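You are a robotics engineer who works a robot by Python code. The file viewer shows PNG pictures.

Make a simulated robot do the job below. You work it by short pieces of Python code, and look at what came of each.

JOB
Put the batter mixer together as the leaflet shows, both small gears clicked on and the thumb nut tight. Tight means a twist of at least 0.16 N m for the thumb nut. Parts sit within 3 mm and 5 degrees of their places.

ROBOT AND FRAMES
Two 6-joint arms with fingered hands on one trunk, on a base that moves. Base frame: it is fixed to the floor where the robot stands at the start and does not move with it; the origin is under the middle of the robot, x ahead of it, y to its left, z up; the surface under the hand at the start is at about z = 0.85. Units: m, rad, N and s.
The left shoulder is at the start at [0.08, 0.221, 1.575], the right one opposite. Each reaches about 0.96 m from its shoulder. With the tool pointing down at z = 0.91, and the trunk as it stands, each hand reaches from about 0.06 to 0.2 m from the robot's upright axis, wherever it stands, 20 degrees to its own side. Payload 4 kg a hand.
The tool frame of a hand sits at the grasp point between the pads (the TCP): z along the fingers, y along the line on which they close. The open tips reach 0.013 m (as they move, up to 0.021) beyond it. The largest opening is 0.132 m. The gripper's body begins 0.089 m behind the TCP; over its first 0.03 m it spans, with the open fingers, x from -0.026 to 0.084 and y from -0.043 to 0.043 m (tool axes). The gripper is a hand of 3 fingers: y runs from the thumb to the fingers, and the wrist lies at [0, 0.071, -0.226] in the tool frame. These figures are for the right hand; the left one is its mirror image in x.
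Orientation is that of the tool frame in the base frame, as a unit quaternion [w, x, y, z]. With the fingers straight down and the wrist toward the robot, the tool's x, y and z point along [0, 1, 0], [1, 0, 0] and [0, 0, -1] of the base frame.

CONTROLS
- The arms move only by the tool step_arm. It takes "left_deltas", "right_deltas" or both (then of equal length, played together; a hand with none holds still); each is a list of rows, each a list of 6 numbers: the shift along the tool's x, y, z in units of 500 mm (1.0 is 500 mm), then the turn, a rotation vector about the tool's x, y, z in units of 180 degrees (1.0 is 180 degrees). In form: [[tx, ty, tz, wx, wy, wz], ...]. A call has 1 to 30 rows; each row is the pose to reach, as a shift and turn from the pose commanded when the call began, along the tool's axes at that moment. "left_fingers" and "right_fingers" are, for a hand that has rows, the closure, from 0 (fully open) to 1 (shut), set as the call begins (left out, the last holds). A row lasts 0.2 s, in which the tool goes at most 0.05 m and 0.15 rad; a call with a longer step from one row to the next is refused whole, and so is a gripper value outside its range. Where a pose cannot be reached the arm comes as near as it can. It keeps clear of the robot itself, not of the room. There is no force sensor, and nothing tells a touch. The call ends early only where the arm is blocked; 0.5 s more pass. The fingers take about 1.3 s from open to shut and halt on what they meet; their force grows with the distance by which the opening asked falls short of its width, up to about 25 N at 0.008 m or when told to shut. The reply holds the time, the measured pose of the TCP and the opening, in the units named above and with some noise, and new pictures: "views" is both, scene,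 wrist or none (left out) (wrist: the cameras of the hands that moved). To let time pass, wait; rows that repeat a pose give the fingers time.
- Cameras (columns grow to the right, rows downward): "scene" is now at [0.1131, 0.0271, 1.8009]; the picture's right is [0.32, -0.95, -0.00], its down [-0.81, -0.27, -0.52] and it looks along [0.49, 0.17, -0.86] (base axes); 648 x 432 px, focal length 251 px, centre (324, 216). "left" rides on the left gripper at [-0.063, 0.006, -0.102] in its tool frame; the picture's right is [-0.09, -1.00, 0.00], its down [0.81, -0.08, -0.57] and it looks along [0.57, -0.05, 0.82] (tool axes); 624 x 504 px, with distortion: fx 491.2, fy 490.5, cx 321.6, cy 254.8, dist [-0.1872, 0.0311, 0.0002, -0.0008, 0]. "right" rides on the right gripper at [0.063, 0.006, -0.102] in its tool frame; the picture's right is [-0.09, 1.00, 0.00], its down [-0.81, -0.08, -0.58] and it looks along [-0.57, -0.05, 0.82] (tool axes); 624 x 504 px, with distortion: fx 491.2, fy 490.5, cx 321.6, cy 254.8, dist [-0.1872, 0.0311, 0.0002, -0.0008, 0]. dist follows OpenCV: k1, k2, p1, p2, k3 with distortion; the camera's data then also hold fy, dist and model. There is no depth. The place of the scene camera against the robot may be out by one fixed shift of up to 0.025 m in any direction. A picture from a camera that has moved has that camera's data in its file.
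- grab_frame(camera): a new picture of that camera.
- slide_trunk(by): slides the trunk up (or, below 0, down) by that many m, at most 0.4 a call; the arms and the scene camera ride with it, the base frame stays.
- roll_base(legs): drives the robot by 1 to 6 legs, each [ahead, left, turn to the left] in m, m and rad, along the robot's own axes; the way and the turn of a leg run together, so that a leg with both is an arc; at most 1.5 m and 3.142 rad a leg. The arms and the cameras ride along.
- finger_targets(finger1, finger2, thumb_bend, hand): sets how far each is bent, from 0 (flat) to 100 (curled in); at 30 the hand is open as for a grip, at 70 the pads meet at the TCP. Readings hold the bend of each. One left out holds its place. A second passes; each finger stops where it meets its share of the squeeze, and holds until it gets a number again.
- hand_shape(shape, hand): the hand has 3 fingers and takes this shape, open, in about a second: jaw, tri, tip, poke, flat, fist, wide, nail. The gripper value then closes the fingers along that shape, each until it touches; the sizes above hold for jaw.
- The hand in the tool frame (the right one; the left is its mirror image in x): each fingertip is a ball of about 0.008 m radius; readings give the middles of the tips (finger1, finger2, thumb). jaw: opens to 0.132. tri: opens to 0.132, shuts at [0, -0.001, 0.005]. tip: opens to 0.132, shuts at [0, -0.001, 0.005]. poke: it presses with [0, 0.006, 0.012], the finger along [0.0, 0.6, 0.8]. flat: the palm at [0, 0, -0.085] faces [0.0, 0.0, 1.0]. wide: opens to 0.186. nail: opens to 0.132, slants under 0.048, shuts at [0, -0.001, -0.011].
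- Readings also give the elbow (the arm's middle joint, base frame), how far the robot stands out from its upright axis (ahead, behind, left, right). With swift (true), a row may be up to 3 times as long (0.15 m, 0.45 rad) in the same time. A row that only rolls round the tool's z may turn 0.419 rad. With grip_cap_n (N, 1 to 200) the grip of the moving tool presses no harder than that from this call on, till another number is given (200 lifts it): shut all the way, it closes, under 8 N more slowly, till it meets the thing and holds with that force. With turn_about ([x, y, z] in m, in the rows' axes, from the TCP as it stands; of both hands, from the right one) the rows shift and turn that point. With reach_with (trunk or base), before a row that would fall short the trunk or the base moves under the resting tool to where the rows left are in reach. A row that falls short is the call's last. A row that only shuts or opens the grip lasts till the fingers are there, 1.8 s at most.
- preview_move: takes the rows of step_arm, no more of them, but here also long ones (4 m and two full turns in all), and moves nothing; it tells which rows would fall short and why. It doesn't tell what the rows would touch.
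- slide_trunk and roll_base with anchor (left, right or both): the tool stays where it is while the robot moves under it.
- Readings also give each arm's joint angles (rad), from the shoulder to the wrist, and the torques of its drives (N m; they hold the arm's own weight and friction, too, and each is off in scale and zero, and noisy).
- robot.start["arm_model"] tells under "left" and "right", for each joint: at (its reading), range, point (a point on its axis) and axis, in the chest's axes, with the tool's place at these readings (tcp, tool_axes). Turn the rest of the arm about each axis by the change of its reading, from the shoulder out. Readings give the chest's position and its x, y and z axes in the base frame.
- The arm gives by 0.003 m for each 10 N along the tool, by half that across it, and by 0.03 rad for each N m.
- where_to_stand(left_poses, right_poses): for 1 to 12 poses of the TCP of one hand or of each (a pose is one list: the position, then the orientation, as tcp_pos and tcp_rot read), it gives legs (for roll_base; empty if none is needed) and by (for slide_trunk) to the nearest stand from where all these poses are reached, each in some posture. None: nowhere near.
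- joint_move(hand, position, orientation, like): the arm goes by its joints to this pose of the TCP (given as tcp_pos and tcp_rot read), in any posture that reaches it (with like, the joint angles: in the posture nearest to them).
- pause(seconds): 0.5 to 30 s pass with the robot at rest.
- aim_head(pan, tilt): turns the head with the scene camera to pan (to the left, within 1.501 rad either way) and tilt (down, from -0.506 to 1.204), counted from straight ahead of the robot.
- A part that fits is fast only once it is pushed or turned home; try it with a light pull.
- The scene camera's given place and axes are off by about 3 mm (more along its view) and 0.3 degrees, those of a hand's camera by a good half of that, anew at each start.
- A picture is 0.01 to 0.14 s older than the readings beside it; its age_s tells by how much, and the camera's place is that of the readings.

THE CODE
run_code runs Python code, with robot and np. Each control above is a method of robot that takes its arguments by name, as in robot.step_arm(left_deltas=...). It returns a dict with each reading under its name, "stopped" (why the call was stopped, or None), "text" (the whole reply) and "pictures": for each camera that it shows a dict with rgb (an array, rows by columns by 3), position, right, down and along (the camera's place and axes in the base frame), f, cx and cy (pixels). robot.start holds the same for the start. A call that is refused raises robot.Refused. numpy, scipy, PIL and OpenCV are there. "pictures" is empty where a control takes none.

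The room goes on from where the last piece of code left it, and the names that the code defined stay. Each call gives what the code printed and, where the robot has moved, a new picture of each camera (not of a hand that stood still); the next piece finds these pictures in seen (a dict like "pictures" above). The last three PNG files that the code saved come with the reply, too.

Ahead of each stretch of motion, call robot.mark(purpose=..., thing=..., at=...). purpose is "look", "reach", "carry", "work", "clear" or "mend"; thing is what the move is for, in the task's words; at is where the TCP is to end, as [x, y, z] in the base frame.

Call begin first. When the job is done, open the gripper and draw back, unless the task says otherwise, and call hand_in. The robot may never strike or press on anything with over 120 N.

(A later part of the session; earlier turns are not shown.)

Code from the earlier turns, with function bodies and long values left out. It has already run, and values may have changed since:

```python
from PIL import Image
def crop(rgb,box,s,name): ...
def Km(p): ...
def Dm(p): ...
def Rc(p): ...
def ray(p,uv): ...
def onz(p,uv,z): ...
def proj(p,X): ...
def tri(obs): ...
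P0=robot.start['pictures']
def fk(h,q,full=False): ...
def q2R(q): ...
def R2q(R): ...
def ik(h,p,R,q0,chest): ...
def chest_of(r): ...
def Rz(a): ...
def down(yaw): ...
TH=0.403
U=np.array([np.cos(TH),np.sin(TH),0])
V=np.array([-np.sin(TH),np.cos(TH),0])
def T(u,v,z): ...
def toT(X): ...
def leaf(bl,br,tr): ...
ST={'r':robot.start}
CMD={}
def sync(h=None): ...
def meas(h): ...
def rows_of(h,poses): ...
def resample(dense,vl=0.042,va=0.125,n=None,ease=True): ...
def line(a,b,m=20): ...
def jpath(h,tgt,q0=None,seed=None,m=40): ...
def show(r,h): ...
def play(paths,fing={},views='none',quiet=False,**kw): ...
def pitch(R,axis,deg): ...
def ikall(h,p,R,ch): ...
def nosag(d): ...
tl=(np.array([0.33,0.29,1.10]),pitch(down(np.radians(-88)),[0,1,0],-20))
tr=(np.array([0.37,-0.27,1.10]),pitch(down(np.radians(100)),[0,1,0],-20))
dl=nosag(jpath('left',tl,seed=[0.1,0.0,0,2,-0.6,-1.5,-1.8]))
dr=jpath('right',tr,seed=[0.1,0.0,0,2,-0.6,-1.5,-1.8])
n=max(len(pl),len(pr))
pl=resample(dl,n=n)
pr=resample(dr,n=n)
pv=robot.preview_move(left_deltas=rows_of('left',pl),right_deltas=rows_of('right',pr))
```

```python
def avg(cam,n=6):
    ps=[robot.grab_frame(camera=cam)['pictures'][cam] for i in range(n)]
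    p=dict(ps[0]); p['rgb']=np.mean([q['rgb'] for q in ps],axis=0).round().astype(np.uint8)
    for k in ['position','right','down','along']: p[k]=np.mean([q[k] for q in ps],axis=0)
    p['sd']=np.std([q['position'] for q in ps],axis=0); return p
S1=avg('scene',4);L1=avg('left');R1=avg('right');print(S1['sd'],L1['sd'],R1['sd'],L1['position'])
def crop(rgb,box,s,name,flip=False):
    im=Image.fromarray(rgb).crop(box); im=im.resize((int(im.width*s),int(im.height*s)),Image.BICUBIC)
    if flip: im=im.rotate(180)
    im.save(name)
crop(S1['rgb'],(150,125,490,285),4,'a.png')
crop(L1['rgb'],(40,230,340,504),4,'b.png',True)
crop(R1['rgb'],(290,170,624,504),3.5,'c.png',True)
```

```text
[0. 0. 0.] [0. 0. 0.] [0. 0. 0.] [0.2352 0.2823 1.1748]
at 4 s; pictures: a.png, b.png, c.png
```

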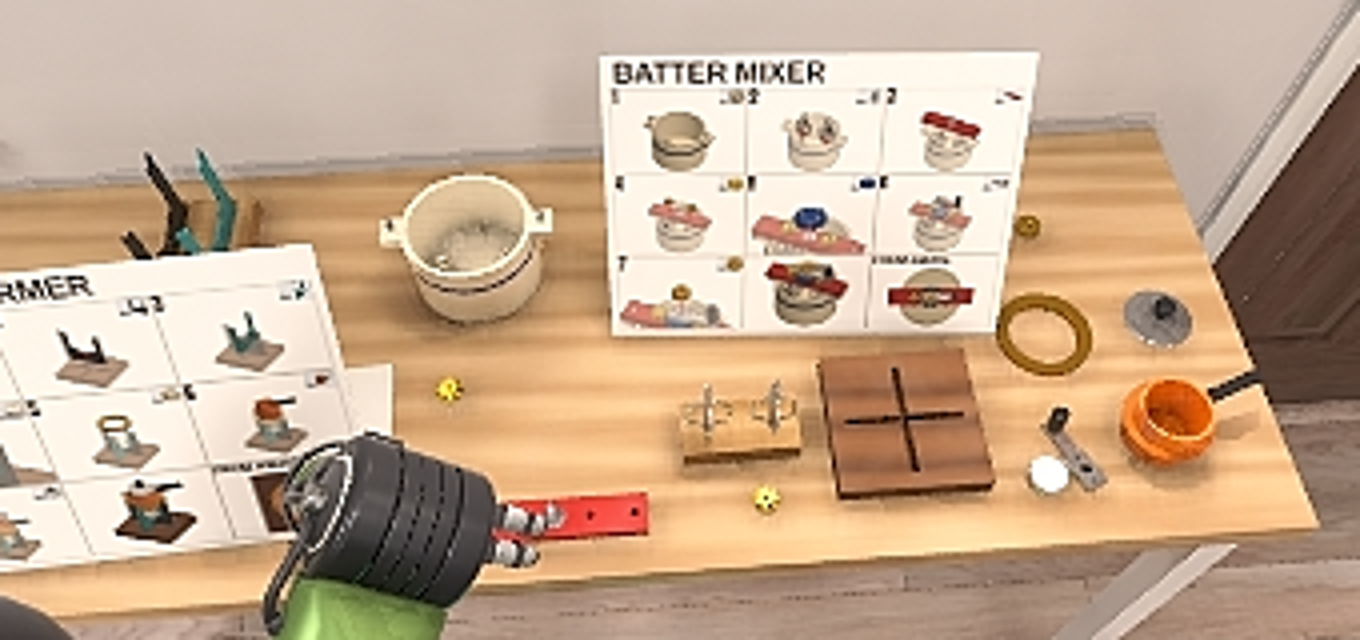

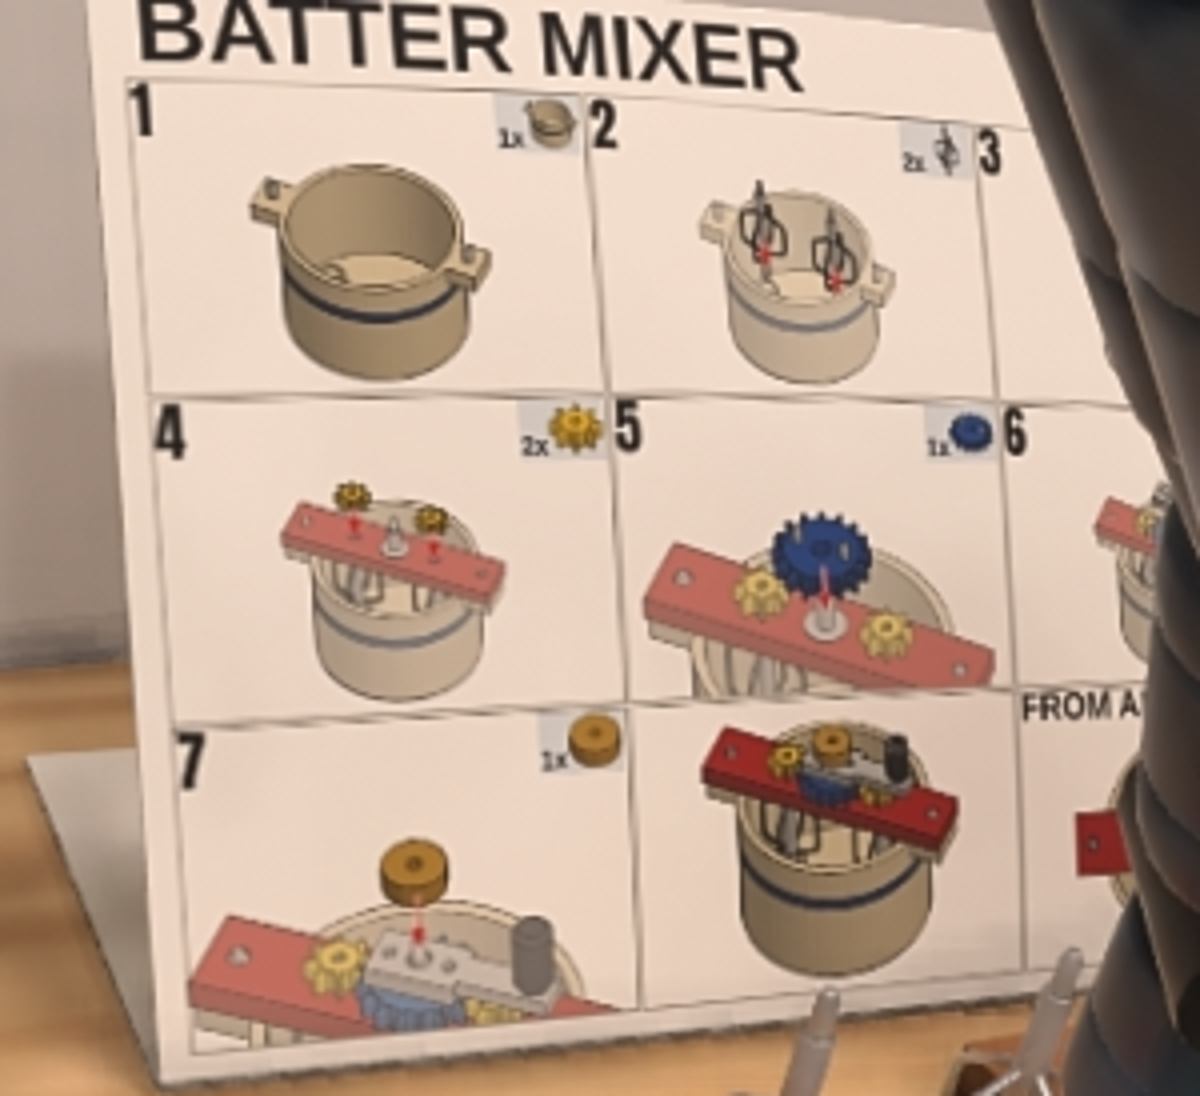

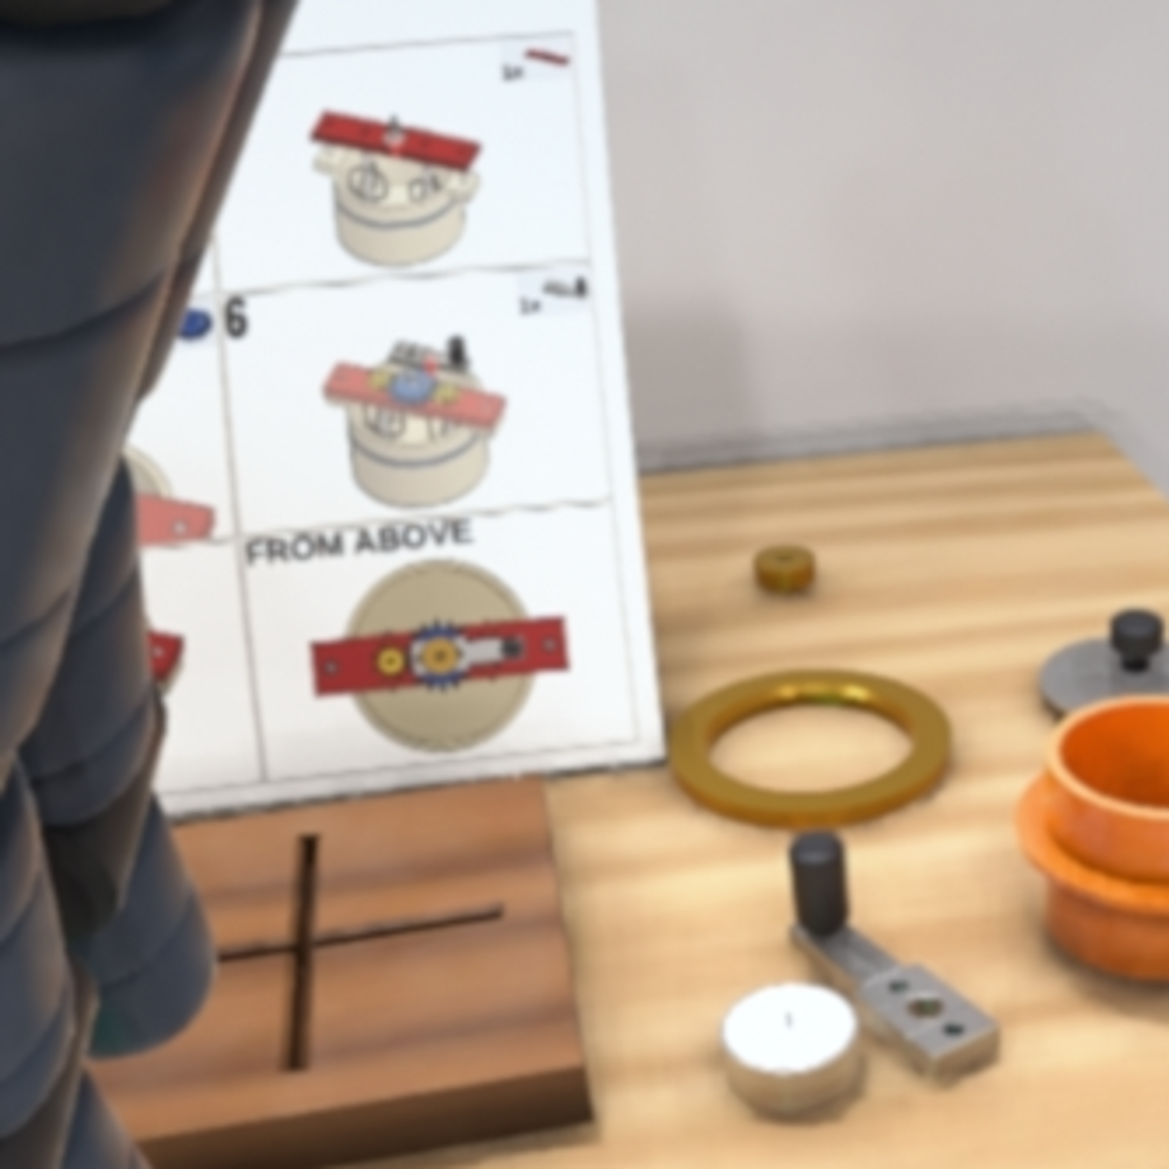

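```python
print('sauce leaf BR',toT(onz(L1,(525,8),0.852)),'foot',toT(onz(L1,(531,187),0.852)),'mixer BL',toT(onz(L1,(299,233),0.852)),'foot',toT(onz(L1,(333,315),0.852)))
print('leg',toT(onz(S1,(188,313),0)),toT(onz(S1,(408,297),0)))
def leg_to(u,v,head):
    x,y,h=ST['r']['robot x, y, heading']; d=Rz(-h)@(T(u,v,0)-np.array([x,y,0])); th=head-h
    if abs(th)<1e-4: return [float(d[0]),float(d[1]),float(th)]
    M=np.array([[np.sin(th),-(1-np.cos(th))],[1-np.cos(th),np.sin(th)]])/th
    a=np.linalg.solve(M,d[:2]); return [float(a[0]),float(a[1]),float(th)]
lg=leg_to(0.23,0.13,TH);print(lg)
robot.mark(purpose='reach',thing='beaters',at=[float(x) for x in T(0.60,-0.14,1.10)])
r=robot.roll_base(legs=[lg]);ST['r']=r;sync();print(r['text'])
print(toT(np.r_[r['robot x, y, heading'][:2],0]),toT(r['left_tcp_pos']),toT(r['right_tcp_pos']))
```

```text
sauce leaf BR [0.5128 0.2475 0.852 ] foot [0.7035 0.257  0.852 ] mixer BL [0.7233 0.0144 0.852 ] foot [0.9136 0.0016 0.852 ]
leg [0.4997 0.8787 0.    ] [ 0.4895 -0.6381  0.    ]
[0.20292348791536777, 0.17548309303641896, 0.401]
time_s: 7.0
left_tcp_pos: [0.3528, 0.6022, 1.1015]
left_tcp_rot: [-0.033, 0.961, 0.214, 0.171]
left_finger_gap: 0.1319
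left_shape: jaw
left_bend: [30.0, 30.0, 30.0]
left_fingertips: [[-0.0117, 0.0746, 0.0043], [0.0129, 0.0739, 0.0053], [0.0005, -0.0756, 0.0038]]
left_joint angles: [-0.01, -0.536, 0.0, 2.456, -0.702, -1.6, -1.536]
left_joint torques: [0.07, -0.7, -1.02, 7.41, -0.4, 0.42, 0.09]
left_elbow: [0.0028, 0.3798, 1.233]
right_tcp_pos: [0.6092, 0.1011, 1.1024]
right_tcp_rot: [0.173, -0.279, 0.944, 0.021]
right_finger_gap: 0.1318
right_shape: jaw
right_bend: [30.0, 30.0, 30.0]
right_fingertips: [[0.0121, 0.0739, 0.0049], [-0.0111, 0.0737, 0.0048], [0.0006, -0.0746, 0.0044]]
right_joint angles: [-0.094, -0.457, 0.0, 2.396, -0.728, -1.531, -1.648]
right_joint torques: [-0.73, -0.21, -1.88, 7.97, -0.44, 0.54, -0.06]
right_elbow: [0.2056, -0.026, 1.2215]
trunk travel left (down, up): [-0.827, 0.013]
robot x, y, heading: [0.1605, 0.2052, 0.406]
stands out: [0.395, 0.29, 0.376, 0.359]
chest position: [0.1631, 0.2052, 1.5746]
chest axes: [[0.9195, 0.393, 0.0003], [-0.393, 0.9195, 0.0006], [0.0, -0.0007, 1.0]]
head pan, tilt: [0.326, 1.026]
[0.2281 0.1258 0.    ] [0.5607 0.4156 1.1015] [ 0.6    -0.1459  1.1024]
at 7 s; pictures: scene, right, left
```

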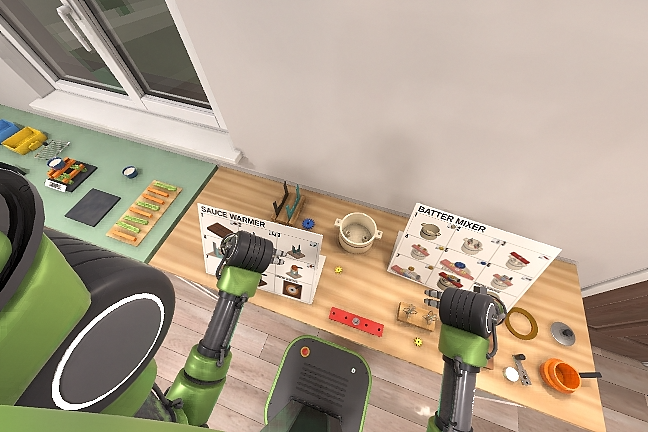

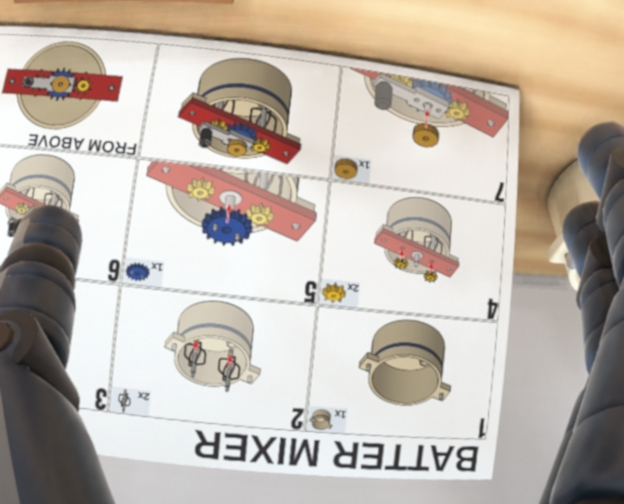

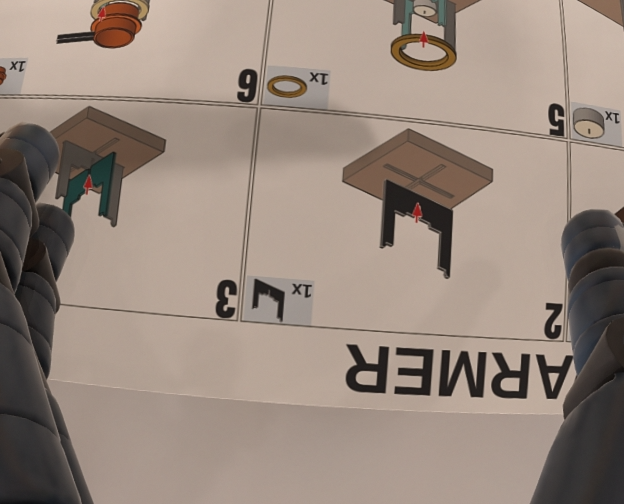

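```python
S2=avg('scene',4);R2=avg('right',6)
crop(S2['rgb'],(260,170,460,360),6,'a.png')
crop(R2['rgb'],(0,30,340,420),3.3,'b.png',True)
def gcrop(p,box,s,name,marks=(),step=10,flip=False,gam=1.0):
    # enlarged crop with pixel ticks; marks are pixel coords
    from PIL import ImageDraw
    rgb=p['rgb'] if isinstance(p,dict) else p
    if gam!=1: rgb=(255*(rgb/255.)**gam).astype(np.uint8)
    im=Image.fromarray(rgb).crop(box); im=im.resize((int(im.width*s),int(im.height*s)),Image.BICUBIC)
    if flip: im=im.rotate(180)
    d=ImageDraw.Draw(im); W,H=im.size
    def m(x,y):
        a,b=(x-box[0]+0.5)*s,(y-box[1]+0.5)*s
        return (W-a,H-b) if flip else (a,b)
    for x in range((box[0]//step+1)*step,box[2],step):
        a=m(x,0)[0]; d.line([(a,0),(a,8)],fill=(0,255,255)); d.text((a-8,9),str(x),fill=(0,255,255))
    for y in range((box[1]//step+1)*step,box[3],step):
        b=m(0,y)[1]; d.line([(0,b),(8,b)],fill=(0,255,255)); d.text((10,b-5),str(y),fill=(0,255,255))
    for mk in marks:
        mk=np.atleast_2d(mk)
        if len(mk)==1:
            a,b=m(*mk[0]); d.line([(a-5,b),(a+5,b)],fill=(0,255,0)); d.line([(a,b-5),(a,b+5)],fill=(0,255,0))
        else: d.line([m(*q) for q in mk],fill=(0,255,0))
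    im.save(name)
gcrop(L1,(30,90,220,280),6,'c.png')
print(toT(onz(S2,(309,223),0.86)))
```

```text
[0.8233 0.3851 0.86  ]
at 7 s; pictures: a.png, b.png, c.png
```

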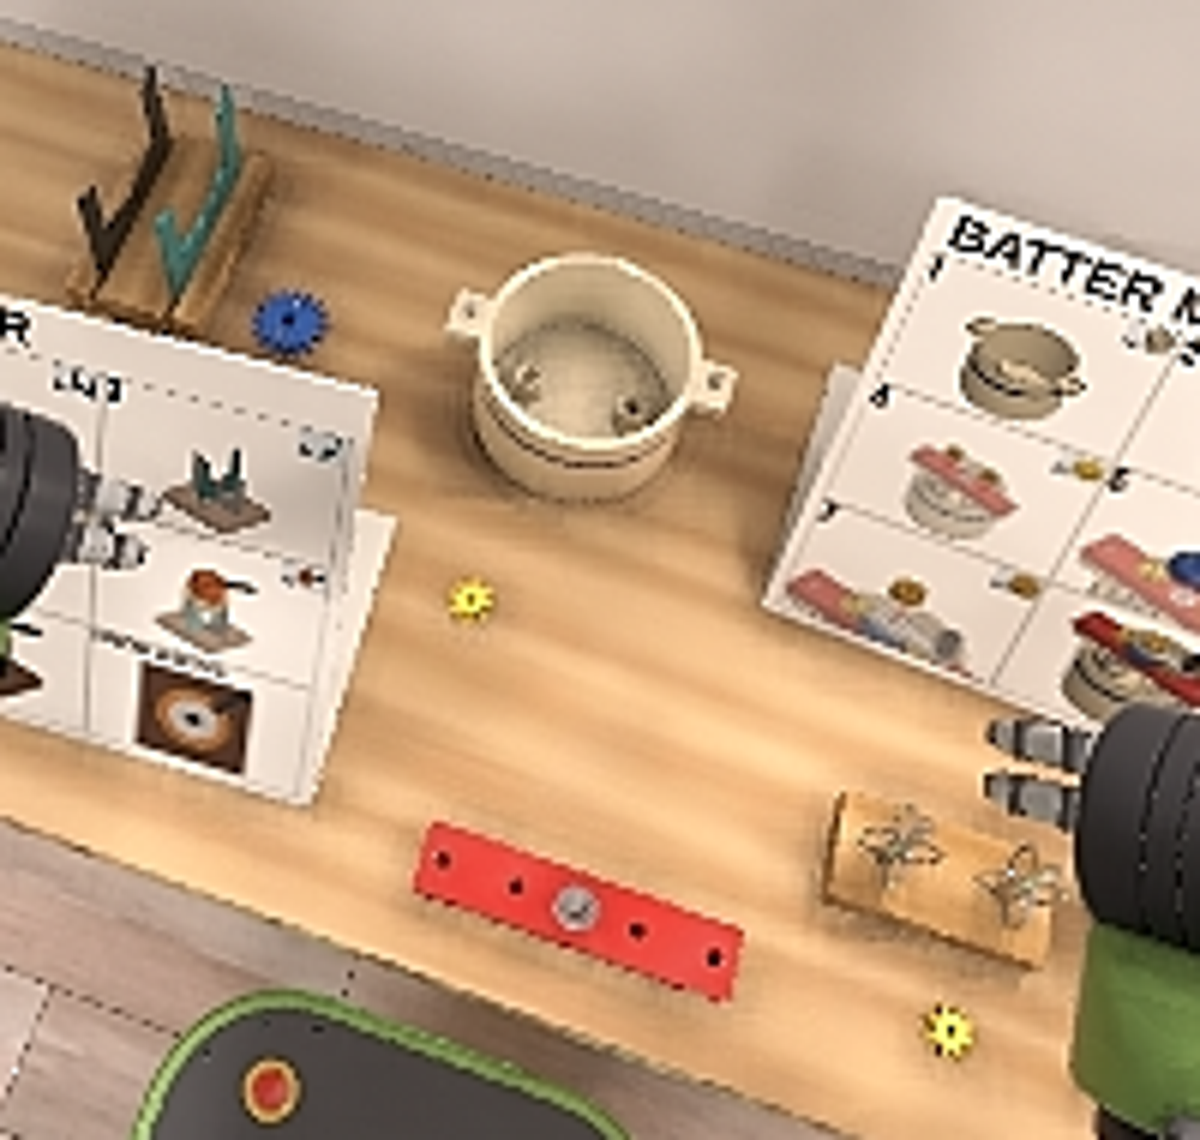

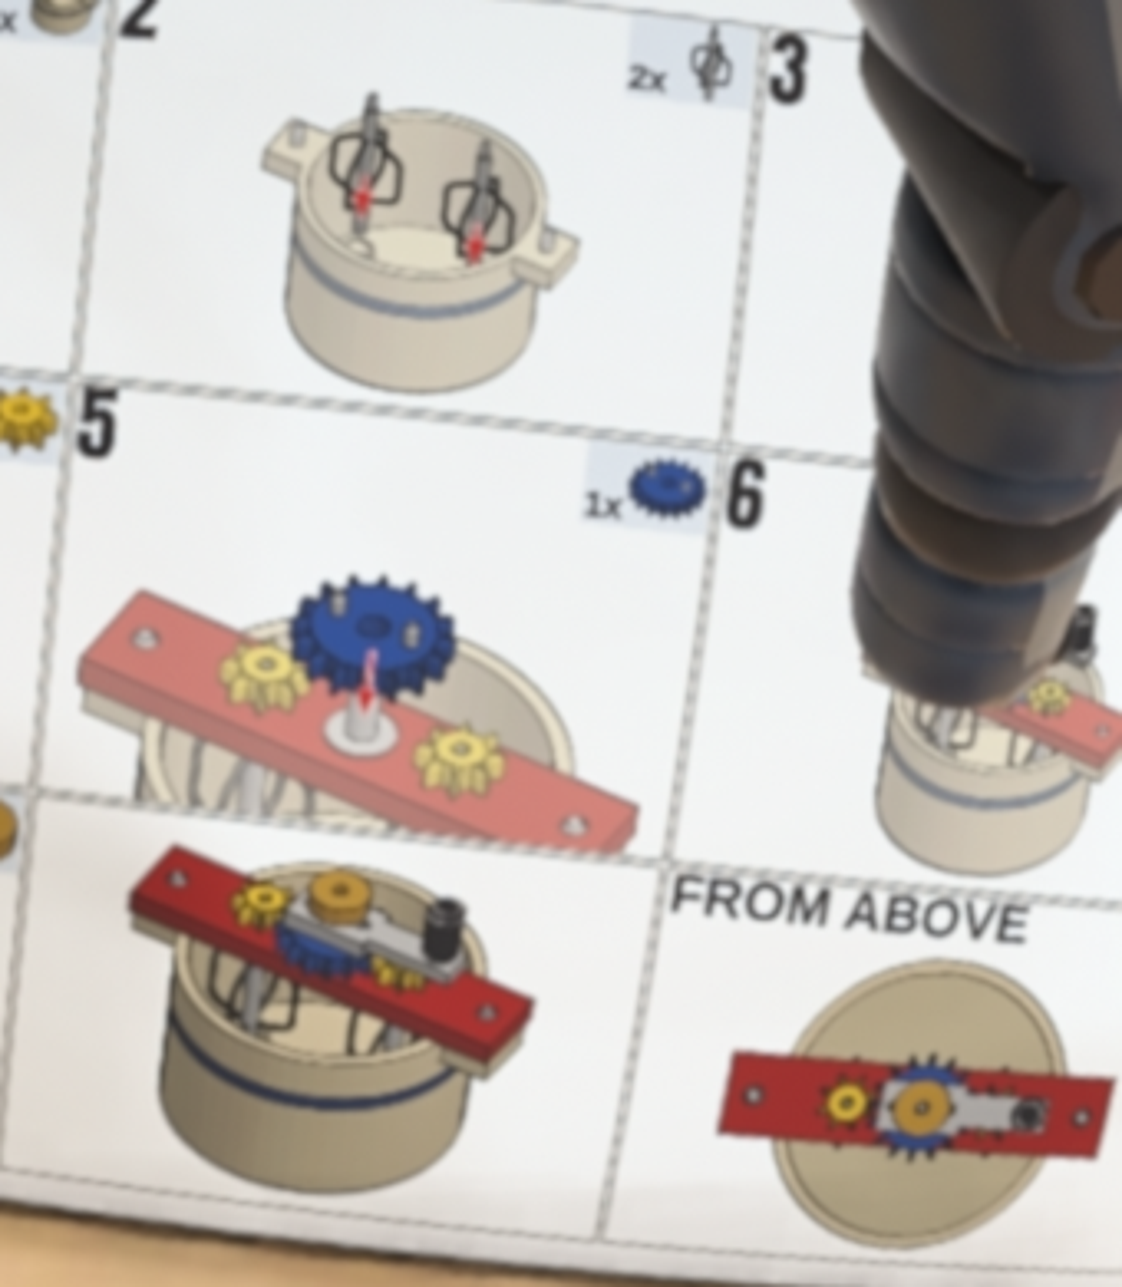

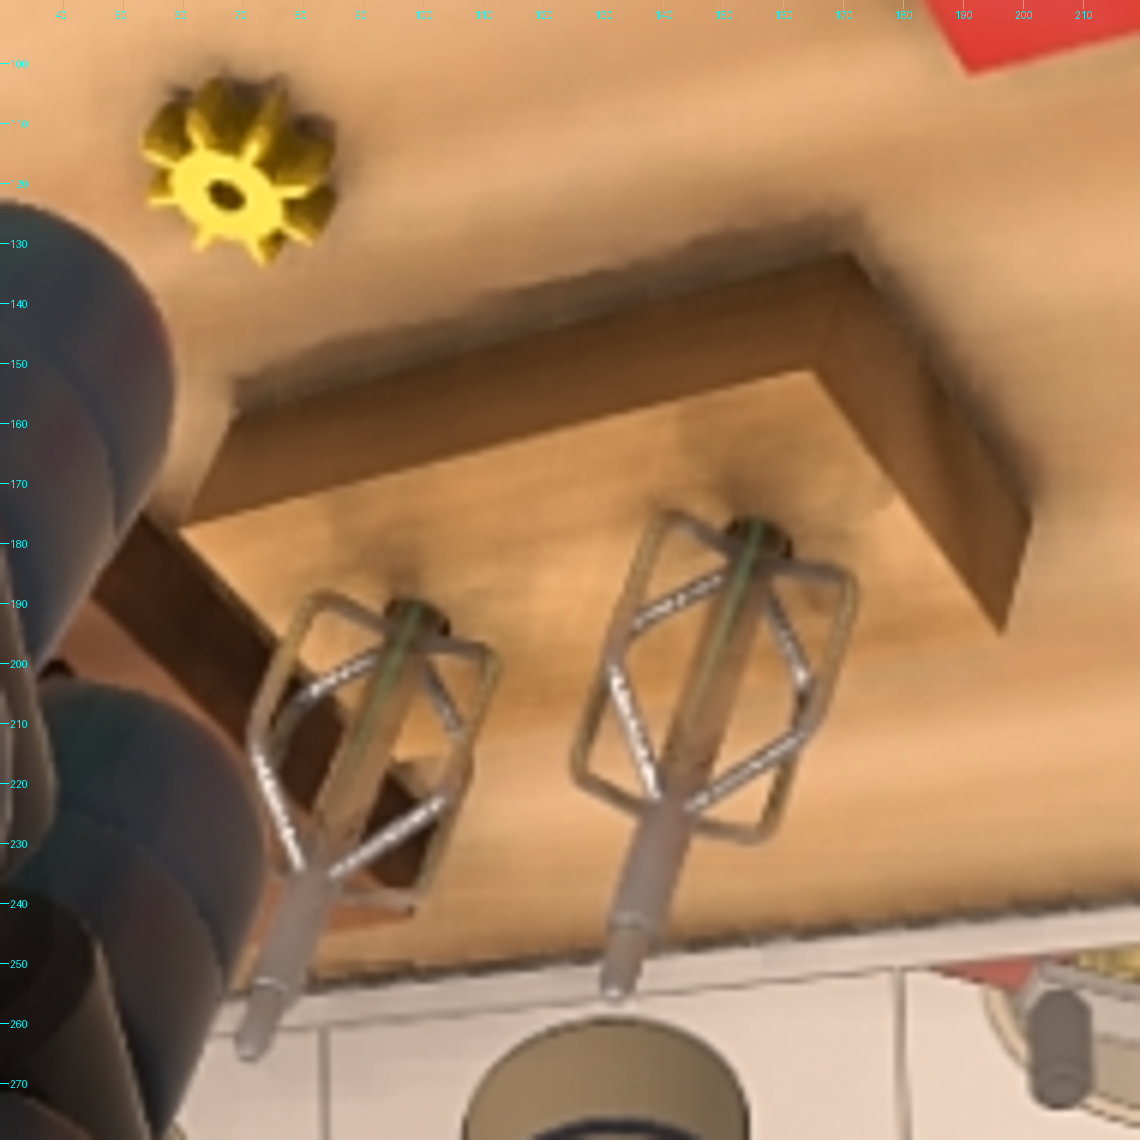

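```python
def vert(p,uv,xy):
    # height where ray passes the vertical through xy, and miss distance
    d=ray(p,uv);o=p['position'];t=((np.array(xy[:2])-o[:2])@d[:2])/(d[:2]@d[:2]);X=o+t*d
    return round(X[2],4),round(float(np.linalg.norm(X[:2]-xy[:2])),4)
c=onz(L1,(171,132),0.85);print('block',toT(c),vert(L1,(164.5,151),c))
zb=vert(L1,(164.5,151),c)[0]
b1=onz(L1,(155.3,180.5),zb);b2=onz(L1,(98.5,193.5),zb)
print('b1',toT(b1),'top',vert(L1,(131.7,254.5),b1),'step',vert(L1,(135,244),b1),'cage top',vert(L1,(141.5,224.5),b1))
print('b2',toT(b2),'top',vert(L1,(71,264.5),b2),'step',vert(L1,(75.5,255),b2),'cage top',vert(L1,(82.3,235.5),b2))
gcrop(L1,(355,215,555,370),6,'a.png')
gcrop(P0['left'],(310,320,540,504),5,'b.png')
gcrop(L1,(160,0,440,110),4.5,'c.png')
```

```text
block [ 0.5589 -0.0513  0.85  ] (np.float64(0.8744), 0.0001)
b1 [ 0.5894 -0.0791  0.8744] top (np.float64(0.9572), 0.0001) step (np.float64(0.9465), 0.0001) cage top (np.float64(0.9258), 0.0004)
b2 [ 0.5898 -0.1454  0.8744] top (np.float64(0.9572), 0.0001) step (np.float64(0.9468), 0.0008) cage top (np.float64(0.9253), 0.0003)
at 7 s; pictures: a.png, b.png, c.png
```

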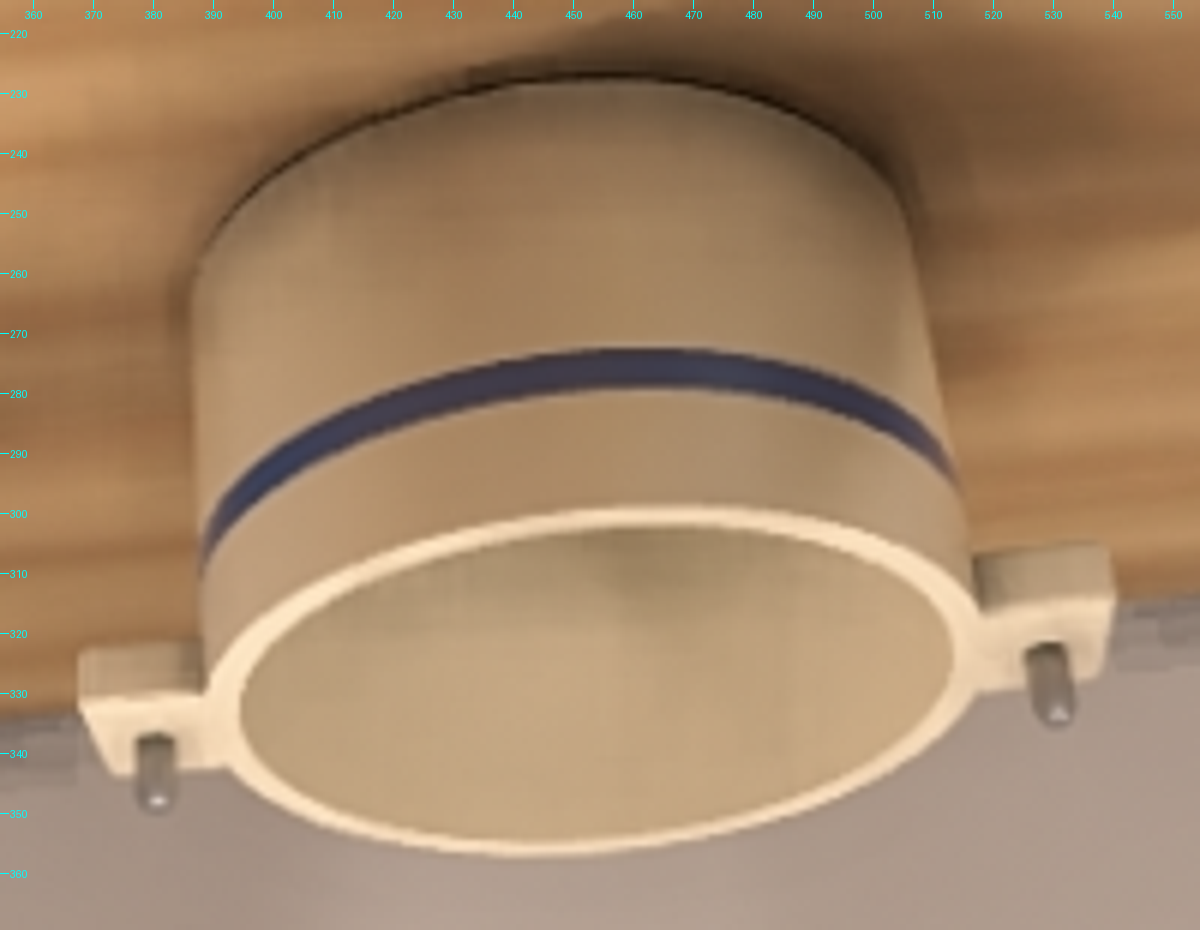

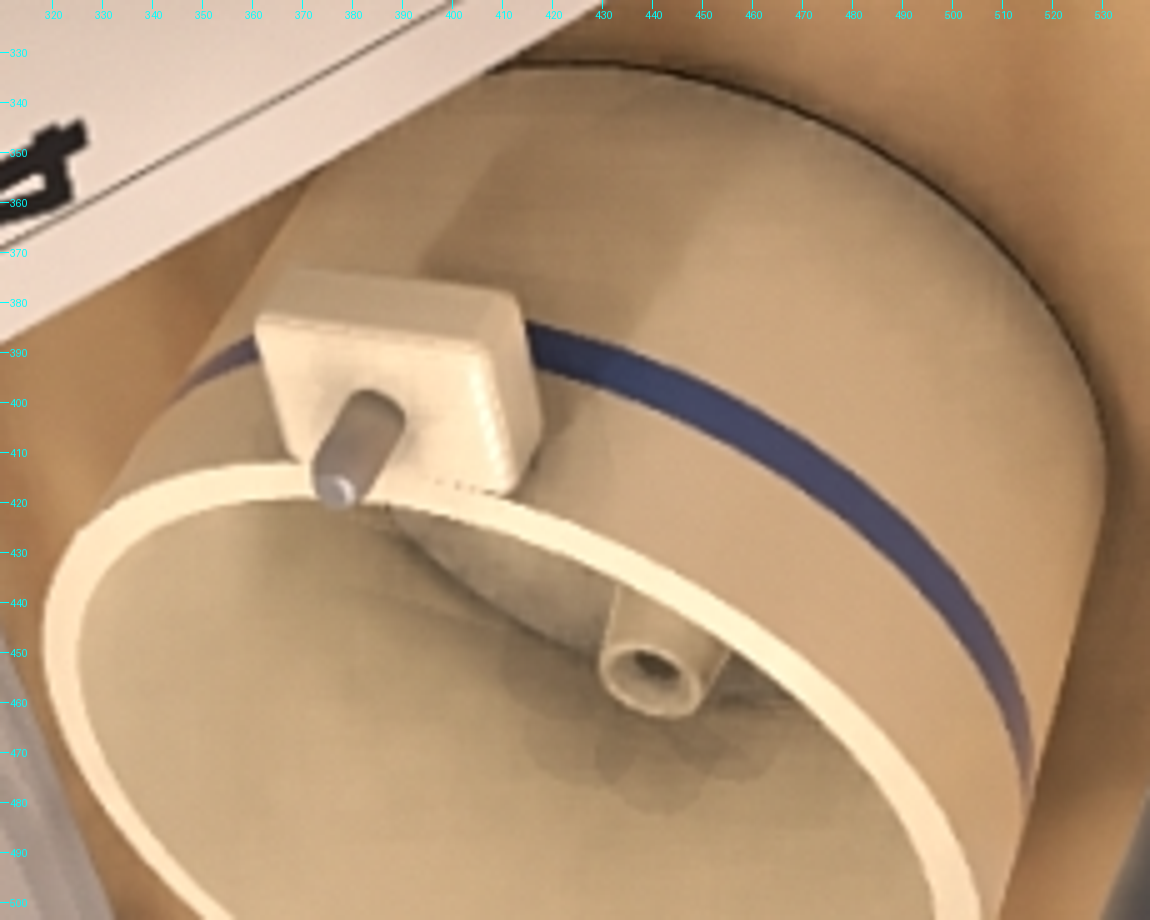

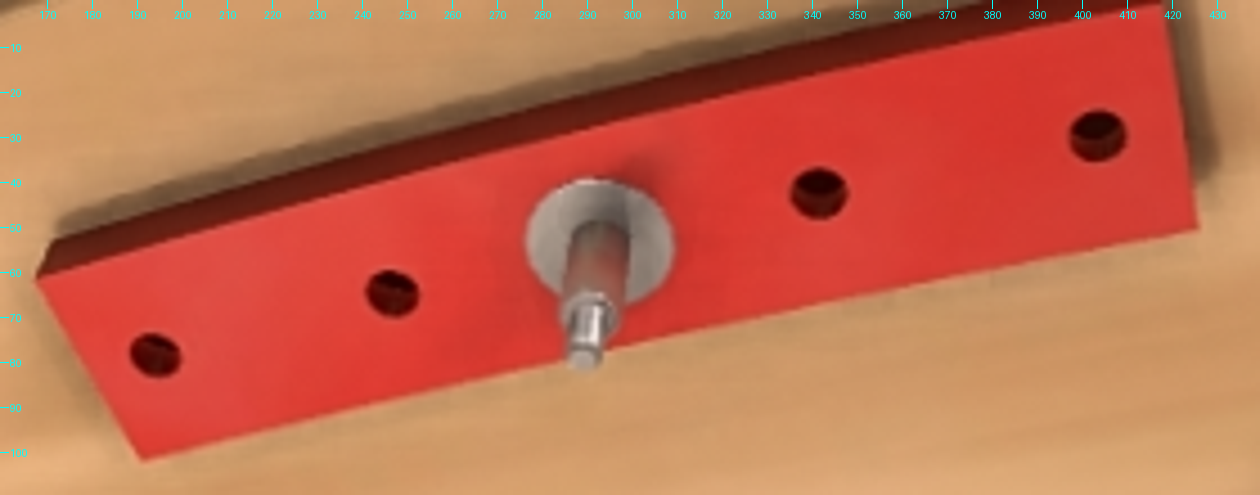

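```python
L0=P0['left']
X,e=tri([(L0,(377.3,417.7)),(L1,(380.5,347.5))]);print('pinR tip',toT(X),e);pinR=X
X,e=tri([(L0,(384,403)),(L1,(380.3,338.3))]);print('pinR base',toT(X),e);zr=X[2]
pL=onz(L1,(528.5,323.2),zr);pR=onz(L1,(380.3,338.3),zr);print(toT(pL),toT(pR),np.linalg.norm(pL-pR))
c=onz(L1,(171,52.5),0.85);zt=vert(L1,(167.5,61),c);print('bridge top',zt)
H=[onz(L1,uv,zt[0]) for uv in [(194,78.3),(246.7,64.5),(341.5,42.3),(403.5,29.5)]]
print([toT(h) for h in H],np.linalg.norm(H[0]-H[3]),np.linalg.norm(H[1]-H[2]))
C=[onz(L1,uv,zt[0]) for uv in [(167.5,61),(191,102),(425.5,50.3)]];print([toT(h) for h in C],np.linalg.norm(C[0]-C[1]),np.linalg.norm(C[2]-C[1]))
m=(H[0]+H[3])/2;print('post',toT(m),vert(L1,(289.3,79),m),vert(L1,(290.7,70),m),vert(L1,(292.7,53.5),m))
print('hole d',np.linalg.norm(onz(L1,(335.3,43),zt[0])-onz(L1,(347.8,41.5),zt[0])),np.linalg.norm(onz(L1,(397.2,30),zt[0])-onz(L1,(409.8,29),zt[0])))
bc=(pL+pR)/2;e_=(pL-pR)/np.linalg.norm(pL-pR);print('bowl c',toT(bc),np.degrees(np.arctan2(e_@U,e_@V)))
print('socket L',vert(L0,(440,455.5),bc+0.036*e_))
# bowl bottom circle check
def circ(c,r,n=40): return np.array([np.array(c)+r*np.array([np.cos(a),np.sin(a),0]) for a in np.linspace(0,2*np.pi,n)])
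for uv in [(430,332),(500,359),(530,405)]: print(np.linalg.norm((onz(L0,uv,0.85)-bc)[:2]))
for uv in [(455,227),(400,243),(500,241)]: print(np.linalg.norm((onz(L1,uv,0.85)-bc)[:2]))
for uv in [(465,298.5),(445,357),(465,302),(445,355)]: print('rim',np.linalg.norm((onz(L1,uv,zr)-bc)[:2]))
g=onz(L1,(67.5,122),0.86);print('gear1',toT(g),toT(onz(L1,(464,172.5),0.86)))
```

```text
pinR tip [0.8179 0.0844 0.9523] [array([ 1.1, -1.4]), array([0.5, 0.9])]
pinR base [0.8188 0.0841 0.9403] [array([ 0.7, -0.9]), array([0.3, 0.5])]
[0.8183 0.2441 0.9403] [0.8174 0.0839 0.9403] 0.160137554804032
bridge top (np.float64(0.8615), 0.0002)
[array([0.5069, 0.0013, 0.8615]), array([0.5071, 0.0452, 0.8615]), array([0.5074, 0.1173, 0.8615]), array([0.5076, 0.1614, 0.8615])] 0.16005635324931375 0.07204716333863075
[array([ 0.4866, -0.011 ,  0.8615]), array([ 0.5269, -0.0116,  0.8615]), array([0.5275, 0.1739, 0.8615])] 0.04026671670970255 0.18551515383476339
post [0.5072 0.0813 0.8615] (np.float64(0.8936), 0.0) (np.float64(0.8828), 0.0001) (np.float64(0.8618), 0.0002)
hole d 0.008878569499904251 0.008684609788419161
bowl c [0.8179 0.164  0.9403] 0.3294255864754229
socket L (np.float64(0.8805), 0.0007)
0.0680491995756561
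0.06738611400125423
0.06815753240499381
0.06639952546321667
0.0675901159345997
0.06946423061803196
rim 0.07085008950886552
rim 0.06998993748230305
rim 0.06404440765946194
rim 0.06394826273983568
gear1 [ 0.5132 -0.1298  0.86  ] [0.6612 0.1925 0.86  ]
at 7 s; pictures: none, as the robot has not moved
```

```python
def dT(yaw_deg): return down(np.radians(yaw_deg)+TH)
def fl(x): return [float(a) for a in x]
def go(h,wps,fing=None,views='none',vl=0.042,va=0.125,check=True,quiet=False,ease=True,**kw):
    d=[];a=CMD[h]
    for b in wps: d+=line(a,b); a=b
    P=resample(d,vl=vl,va=va,ease=ease)
    if check and len(P)<=30:
        pv=robot.preview_move(**{h+'_deltas':rows_of(h,P)})
        if not pv['text'].startswith('every row'): print('NOT MOVED',pv['text']); return None
    return play({h:P},{} if fing is None else {h:fing},views=views,quiet=quiet,**kw)
tg=(T(0.5894,-0.0791,0.99),dT(135))
robot.mark(purpose='reach',thing='first beater',at=fl(T(0.5894,-0.0791,0.947)))
r=robot.hand_shape(shape='tri',hand='right');ST['r']=r;print(r['right_fingertips'],r['right_bend'])
r=go('right',[tg],fing=0.75)
print(r['right_fingertips'],r['right_bend'])
```

```text
[[0.0121, 0.0739, 0.0049], [-0.0111, 0.0737, 0.0048], [0.0006, -0.0746, 0.0044]] [30.0, 30.0, 30.0]
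right T [ 0.5897 -0.0781  0.9889] err mm [ 0.3016  0.972  -1.1   ] rot err [-0.13 -0.22 -0.01] gap 0.0328 q [-0.288, -0.387, 0.0, 2.072, -0.623, -1.349, -2.033] stopped None
[[0.0119, 0.0221, 0.0036], [-0.0116, 0.0217, 0.0041], [-0.0001, -0.0205, 0.0021]] [62.0, 62.0, 61.0]
at 10 s; pictures: scene, right
```

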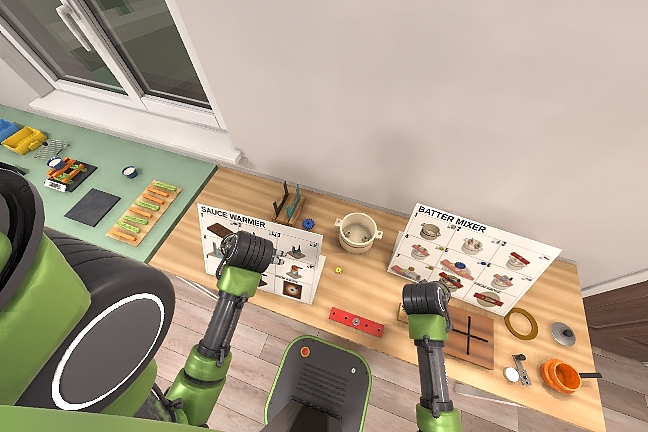

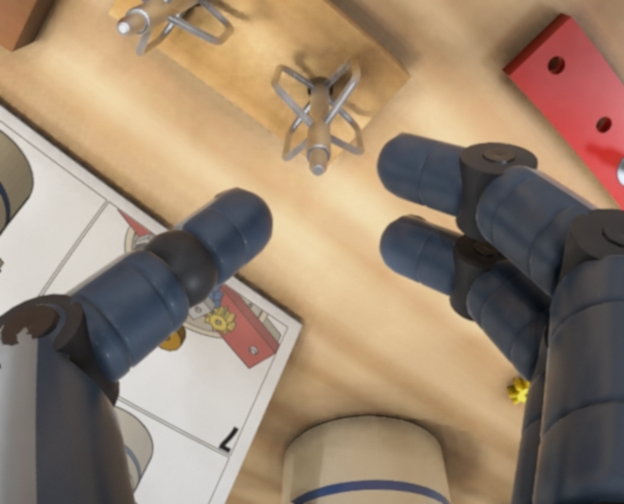

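```python
R3=avg('right',6)
def toolpts(h,pts):
    p,R=meas(h); return np.array([p+R@np.array(x) for x in pts])
def sph(p,c,r,n=40):
    d=np.array(c)-p['position'];D=np.linalg.norm(d);d/=D;a=np.cross(d,[0.3,0.5,0.8]);a/=np.linalg.norm(a);b=np.cross(d,a)
    rr=r*np.sqrt(1-(r/D)**2);cc=np.array(c)-d*r*r/D
    return proj(p,[cc+rr*(a*np.cos(t)+b*np.sin(t)) for t in np.linspace(0,2*np.pi,n)])
r=robot.grab_frame(camera='right');print(r.keys());
if 'right_fingertips' in r: ST['r']=r
ft=toolpts('right',ST['r']['right_fingertips']);print(ST['r']['right_fingertips'],ST['r']['right_finger_gap'])
mk=[sph(R3,c,0.008) for c in ft]+[proj(R3,T(0.5894,-0.0791,z)) for z in (0.8744,0.9258,0.9465,0.9572)]
gcrop(R3,(200,40,480,300),4.5,'a.png',mk)
gcrop(R3,(480,0,624,200),5,'b.png',[proj(R3,h) for h in H]+[proj(R3,c) for c in C])
gcrop(R3,(90,0,250,80),6,'c.png',[proj(R3,T(0.5898,-0.1454,z)) for z in (0.9258,0.9465,0.9572)])
```

```text
dict_keys(['stopped', 'text', 'taken', 'pictures'])
[[0.0119, 0.0221, 0.0036], [-0.0116, 0.0217, 0.0041], [-0.0001, -0.0205, 0.0021]] 0.0328
at 10 s; pictures: a.png, b.png, c.png
```

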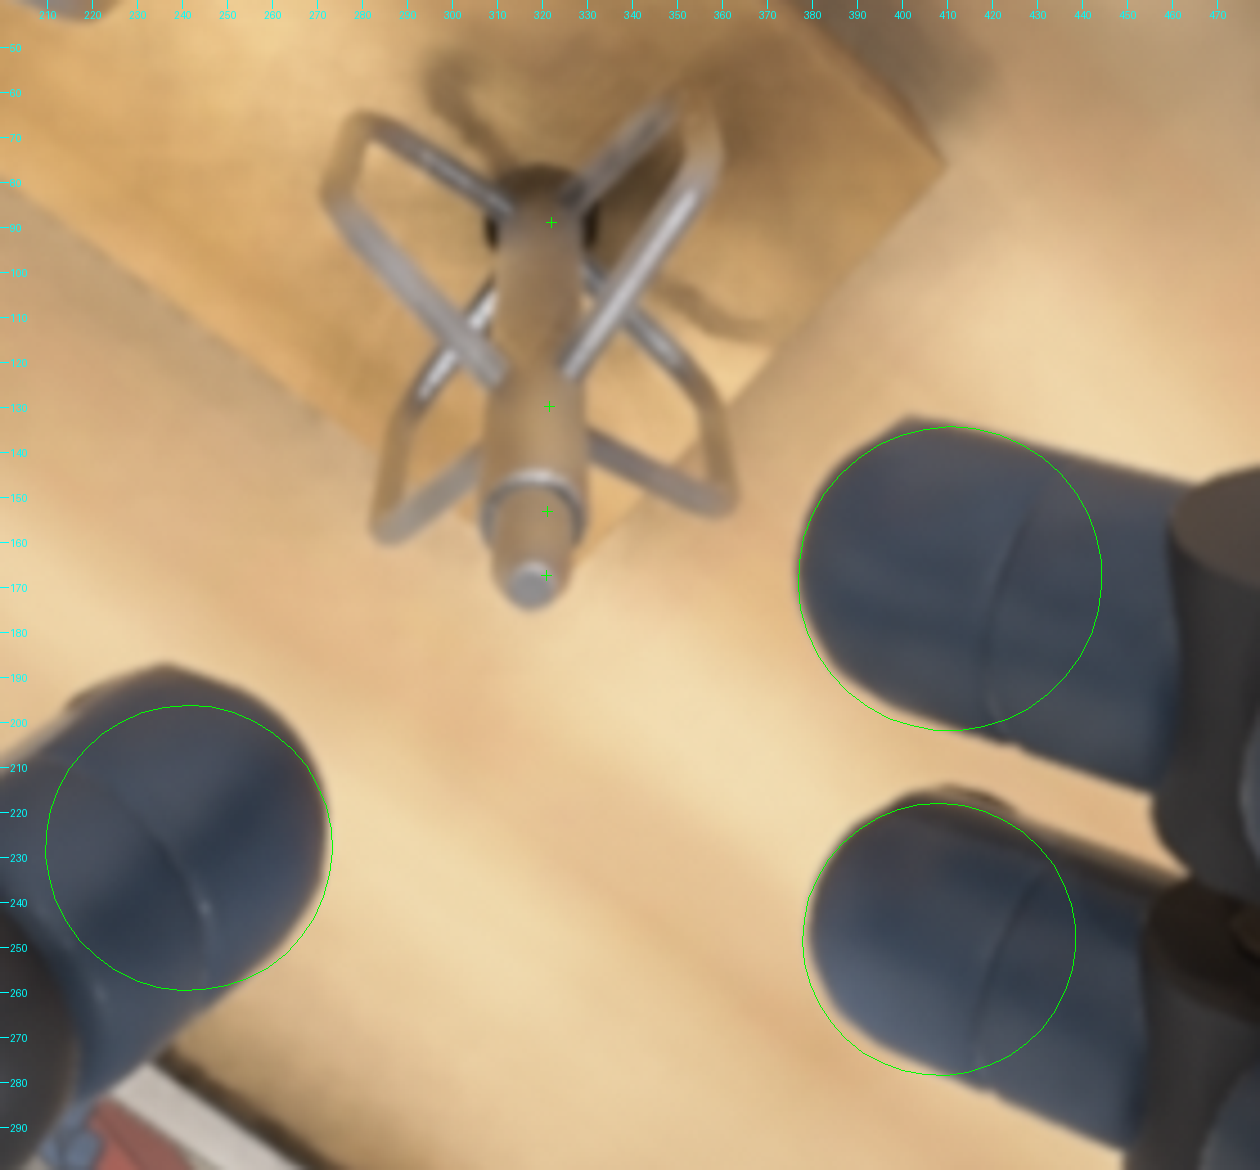

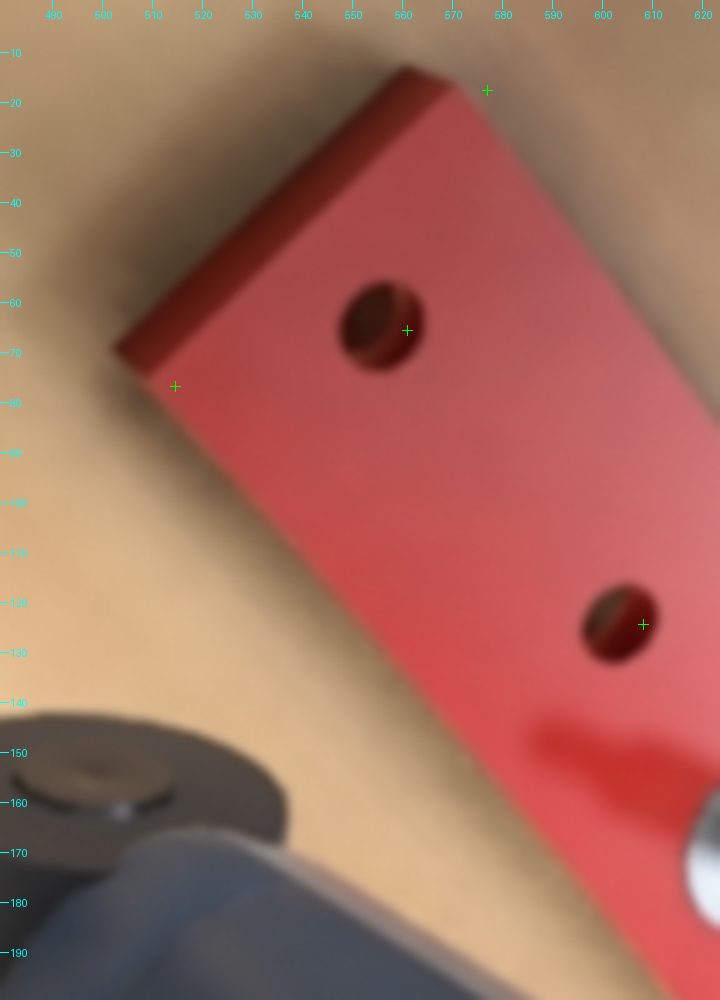

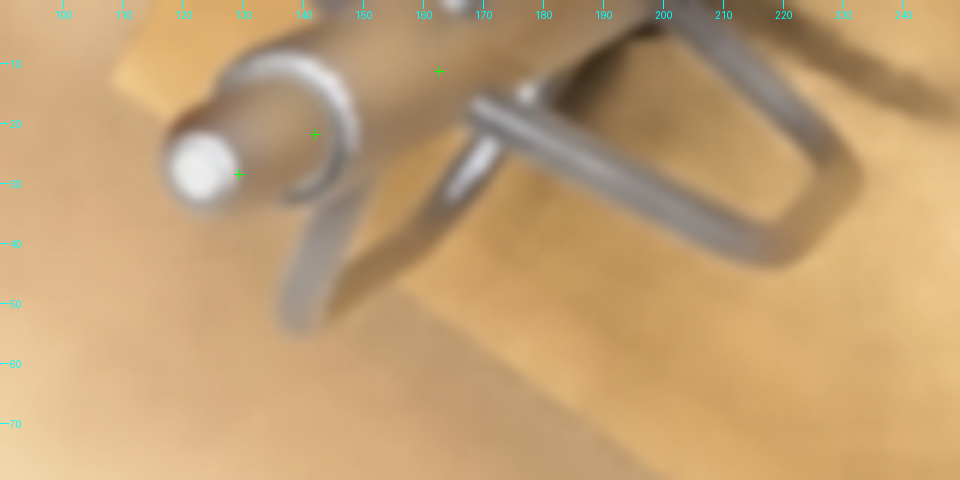

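```python
bt=onz(R3,(317.5,169.5),0.9575);print('top',toT(bt),'hole',toT(onz(R3,(319.8,88.5),0.8744)),'b2 top',toT(onz(R3,(122.5,27),0.9575)))
b2top=onz(R3,(122.5,27),0.9575)
def resync_err(h): return meas(h)[0]-CMD[h][0]
Rg=dT(135)
tp=np.array([bt[0],bt[1],0.9435])-Rg@np.array([0.006,0,0])-resync_err('right')*np.array([1,1,0])
r=go('right',[(tp,Rg)],vl=0.025)
R4=avg('right',3)
p,R=meas('right');print('top in tool',R.T@(onz(R4,proj(R4,bt)[0],0.9575)-p))
gcrop(R4,(200,60,480,320),4,'a.png',[proj(R4,bt)])
```

```text
top [ 0.5905 -0.0796  0.9575] hole [ 0.5899 -0.08    0.8744] b2 top [ 0.5904 -0.1472  0.9575]
right T [ 0.5957 -0.0755  0.9428] err mm [ 1.29    0.8142 -0.7   ] rot err [-0.13 -0.22 -0.01] gap 0.0332 q [-0.291, -0.365, 0.0, 1.923, -0.644, -1.251, -1.951] stopped None
top in tool [ 0.0066  0.0007 -0.0147]
at 11 s; pictures: scene, right, a.png
```

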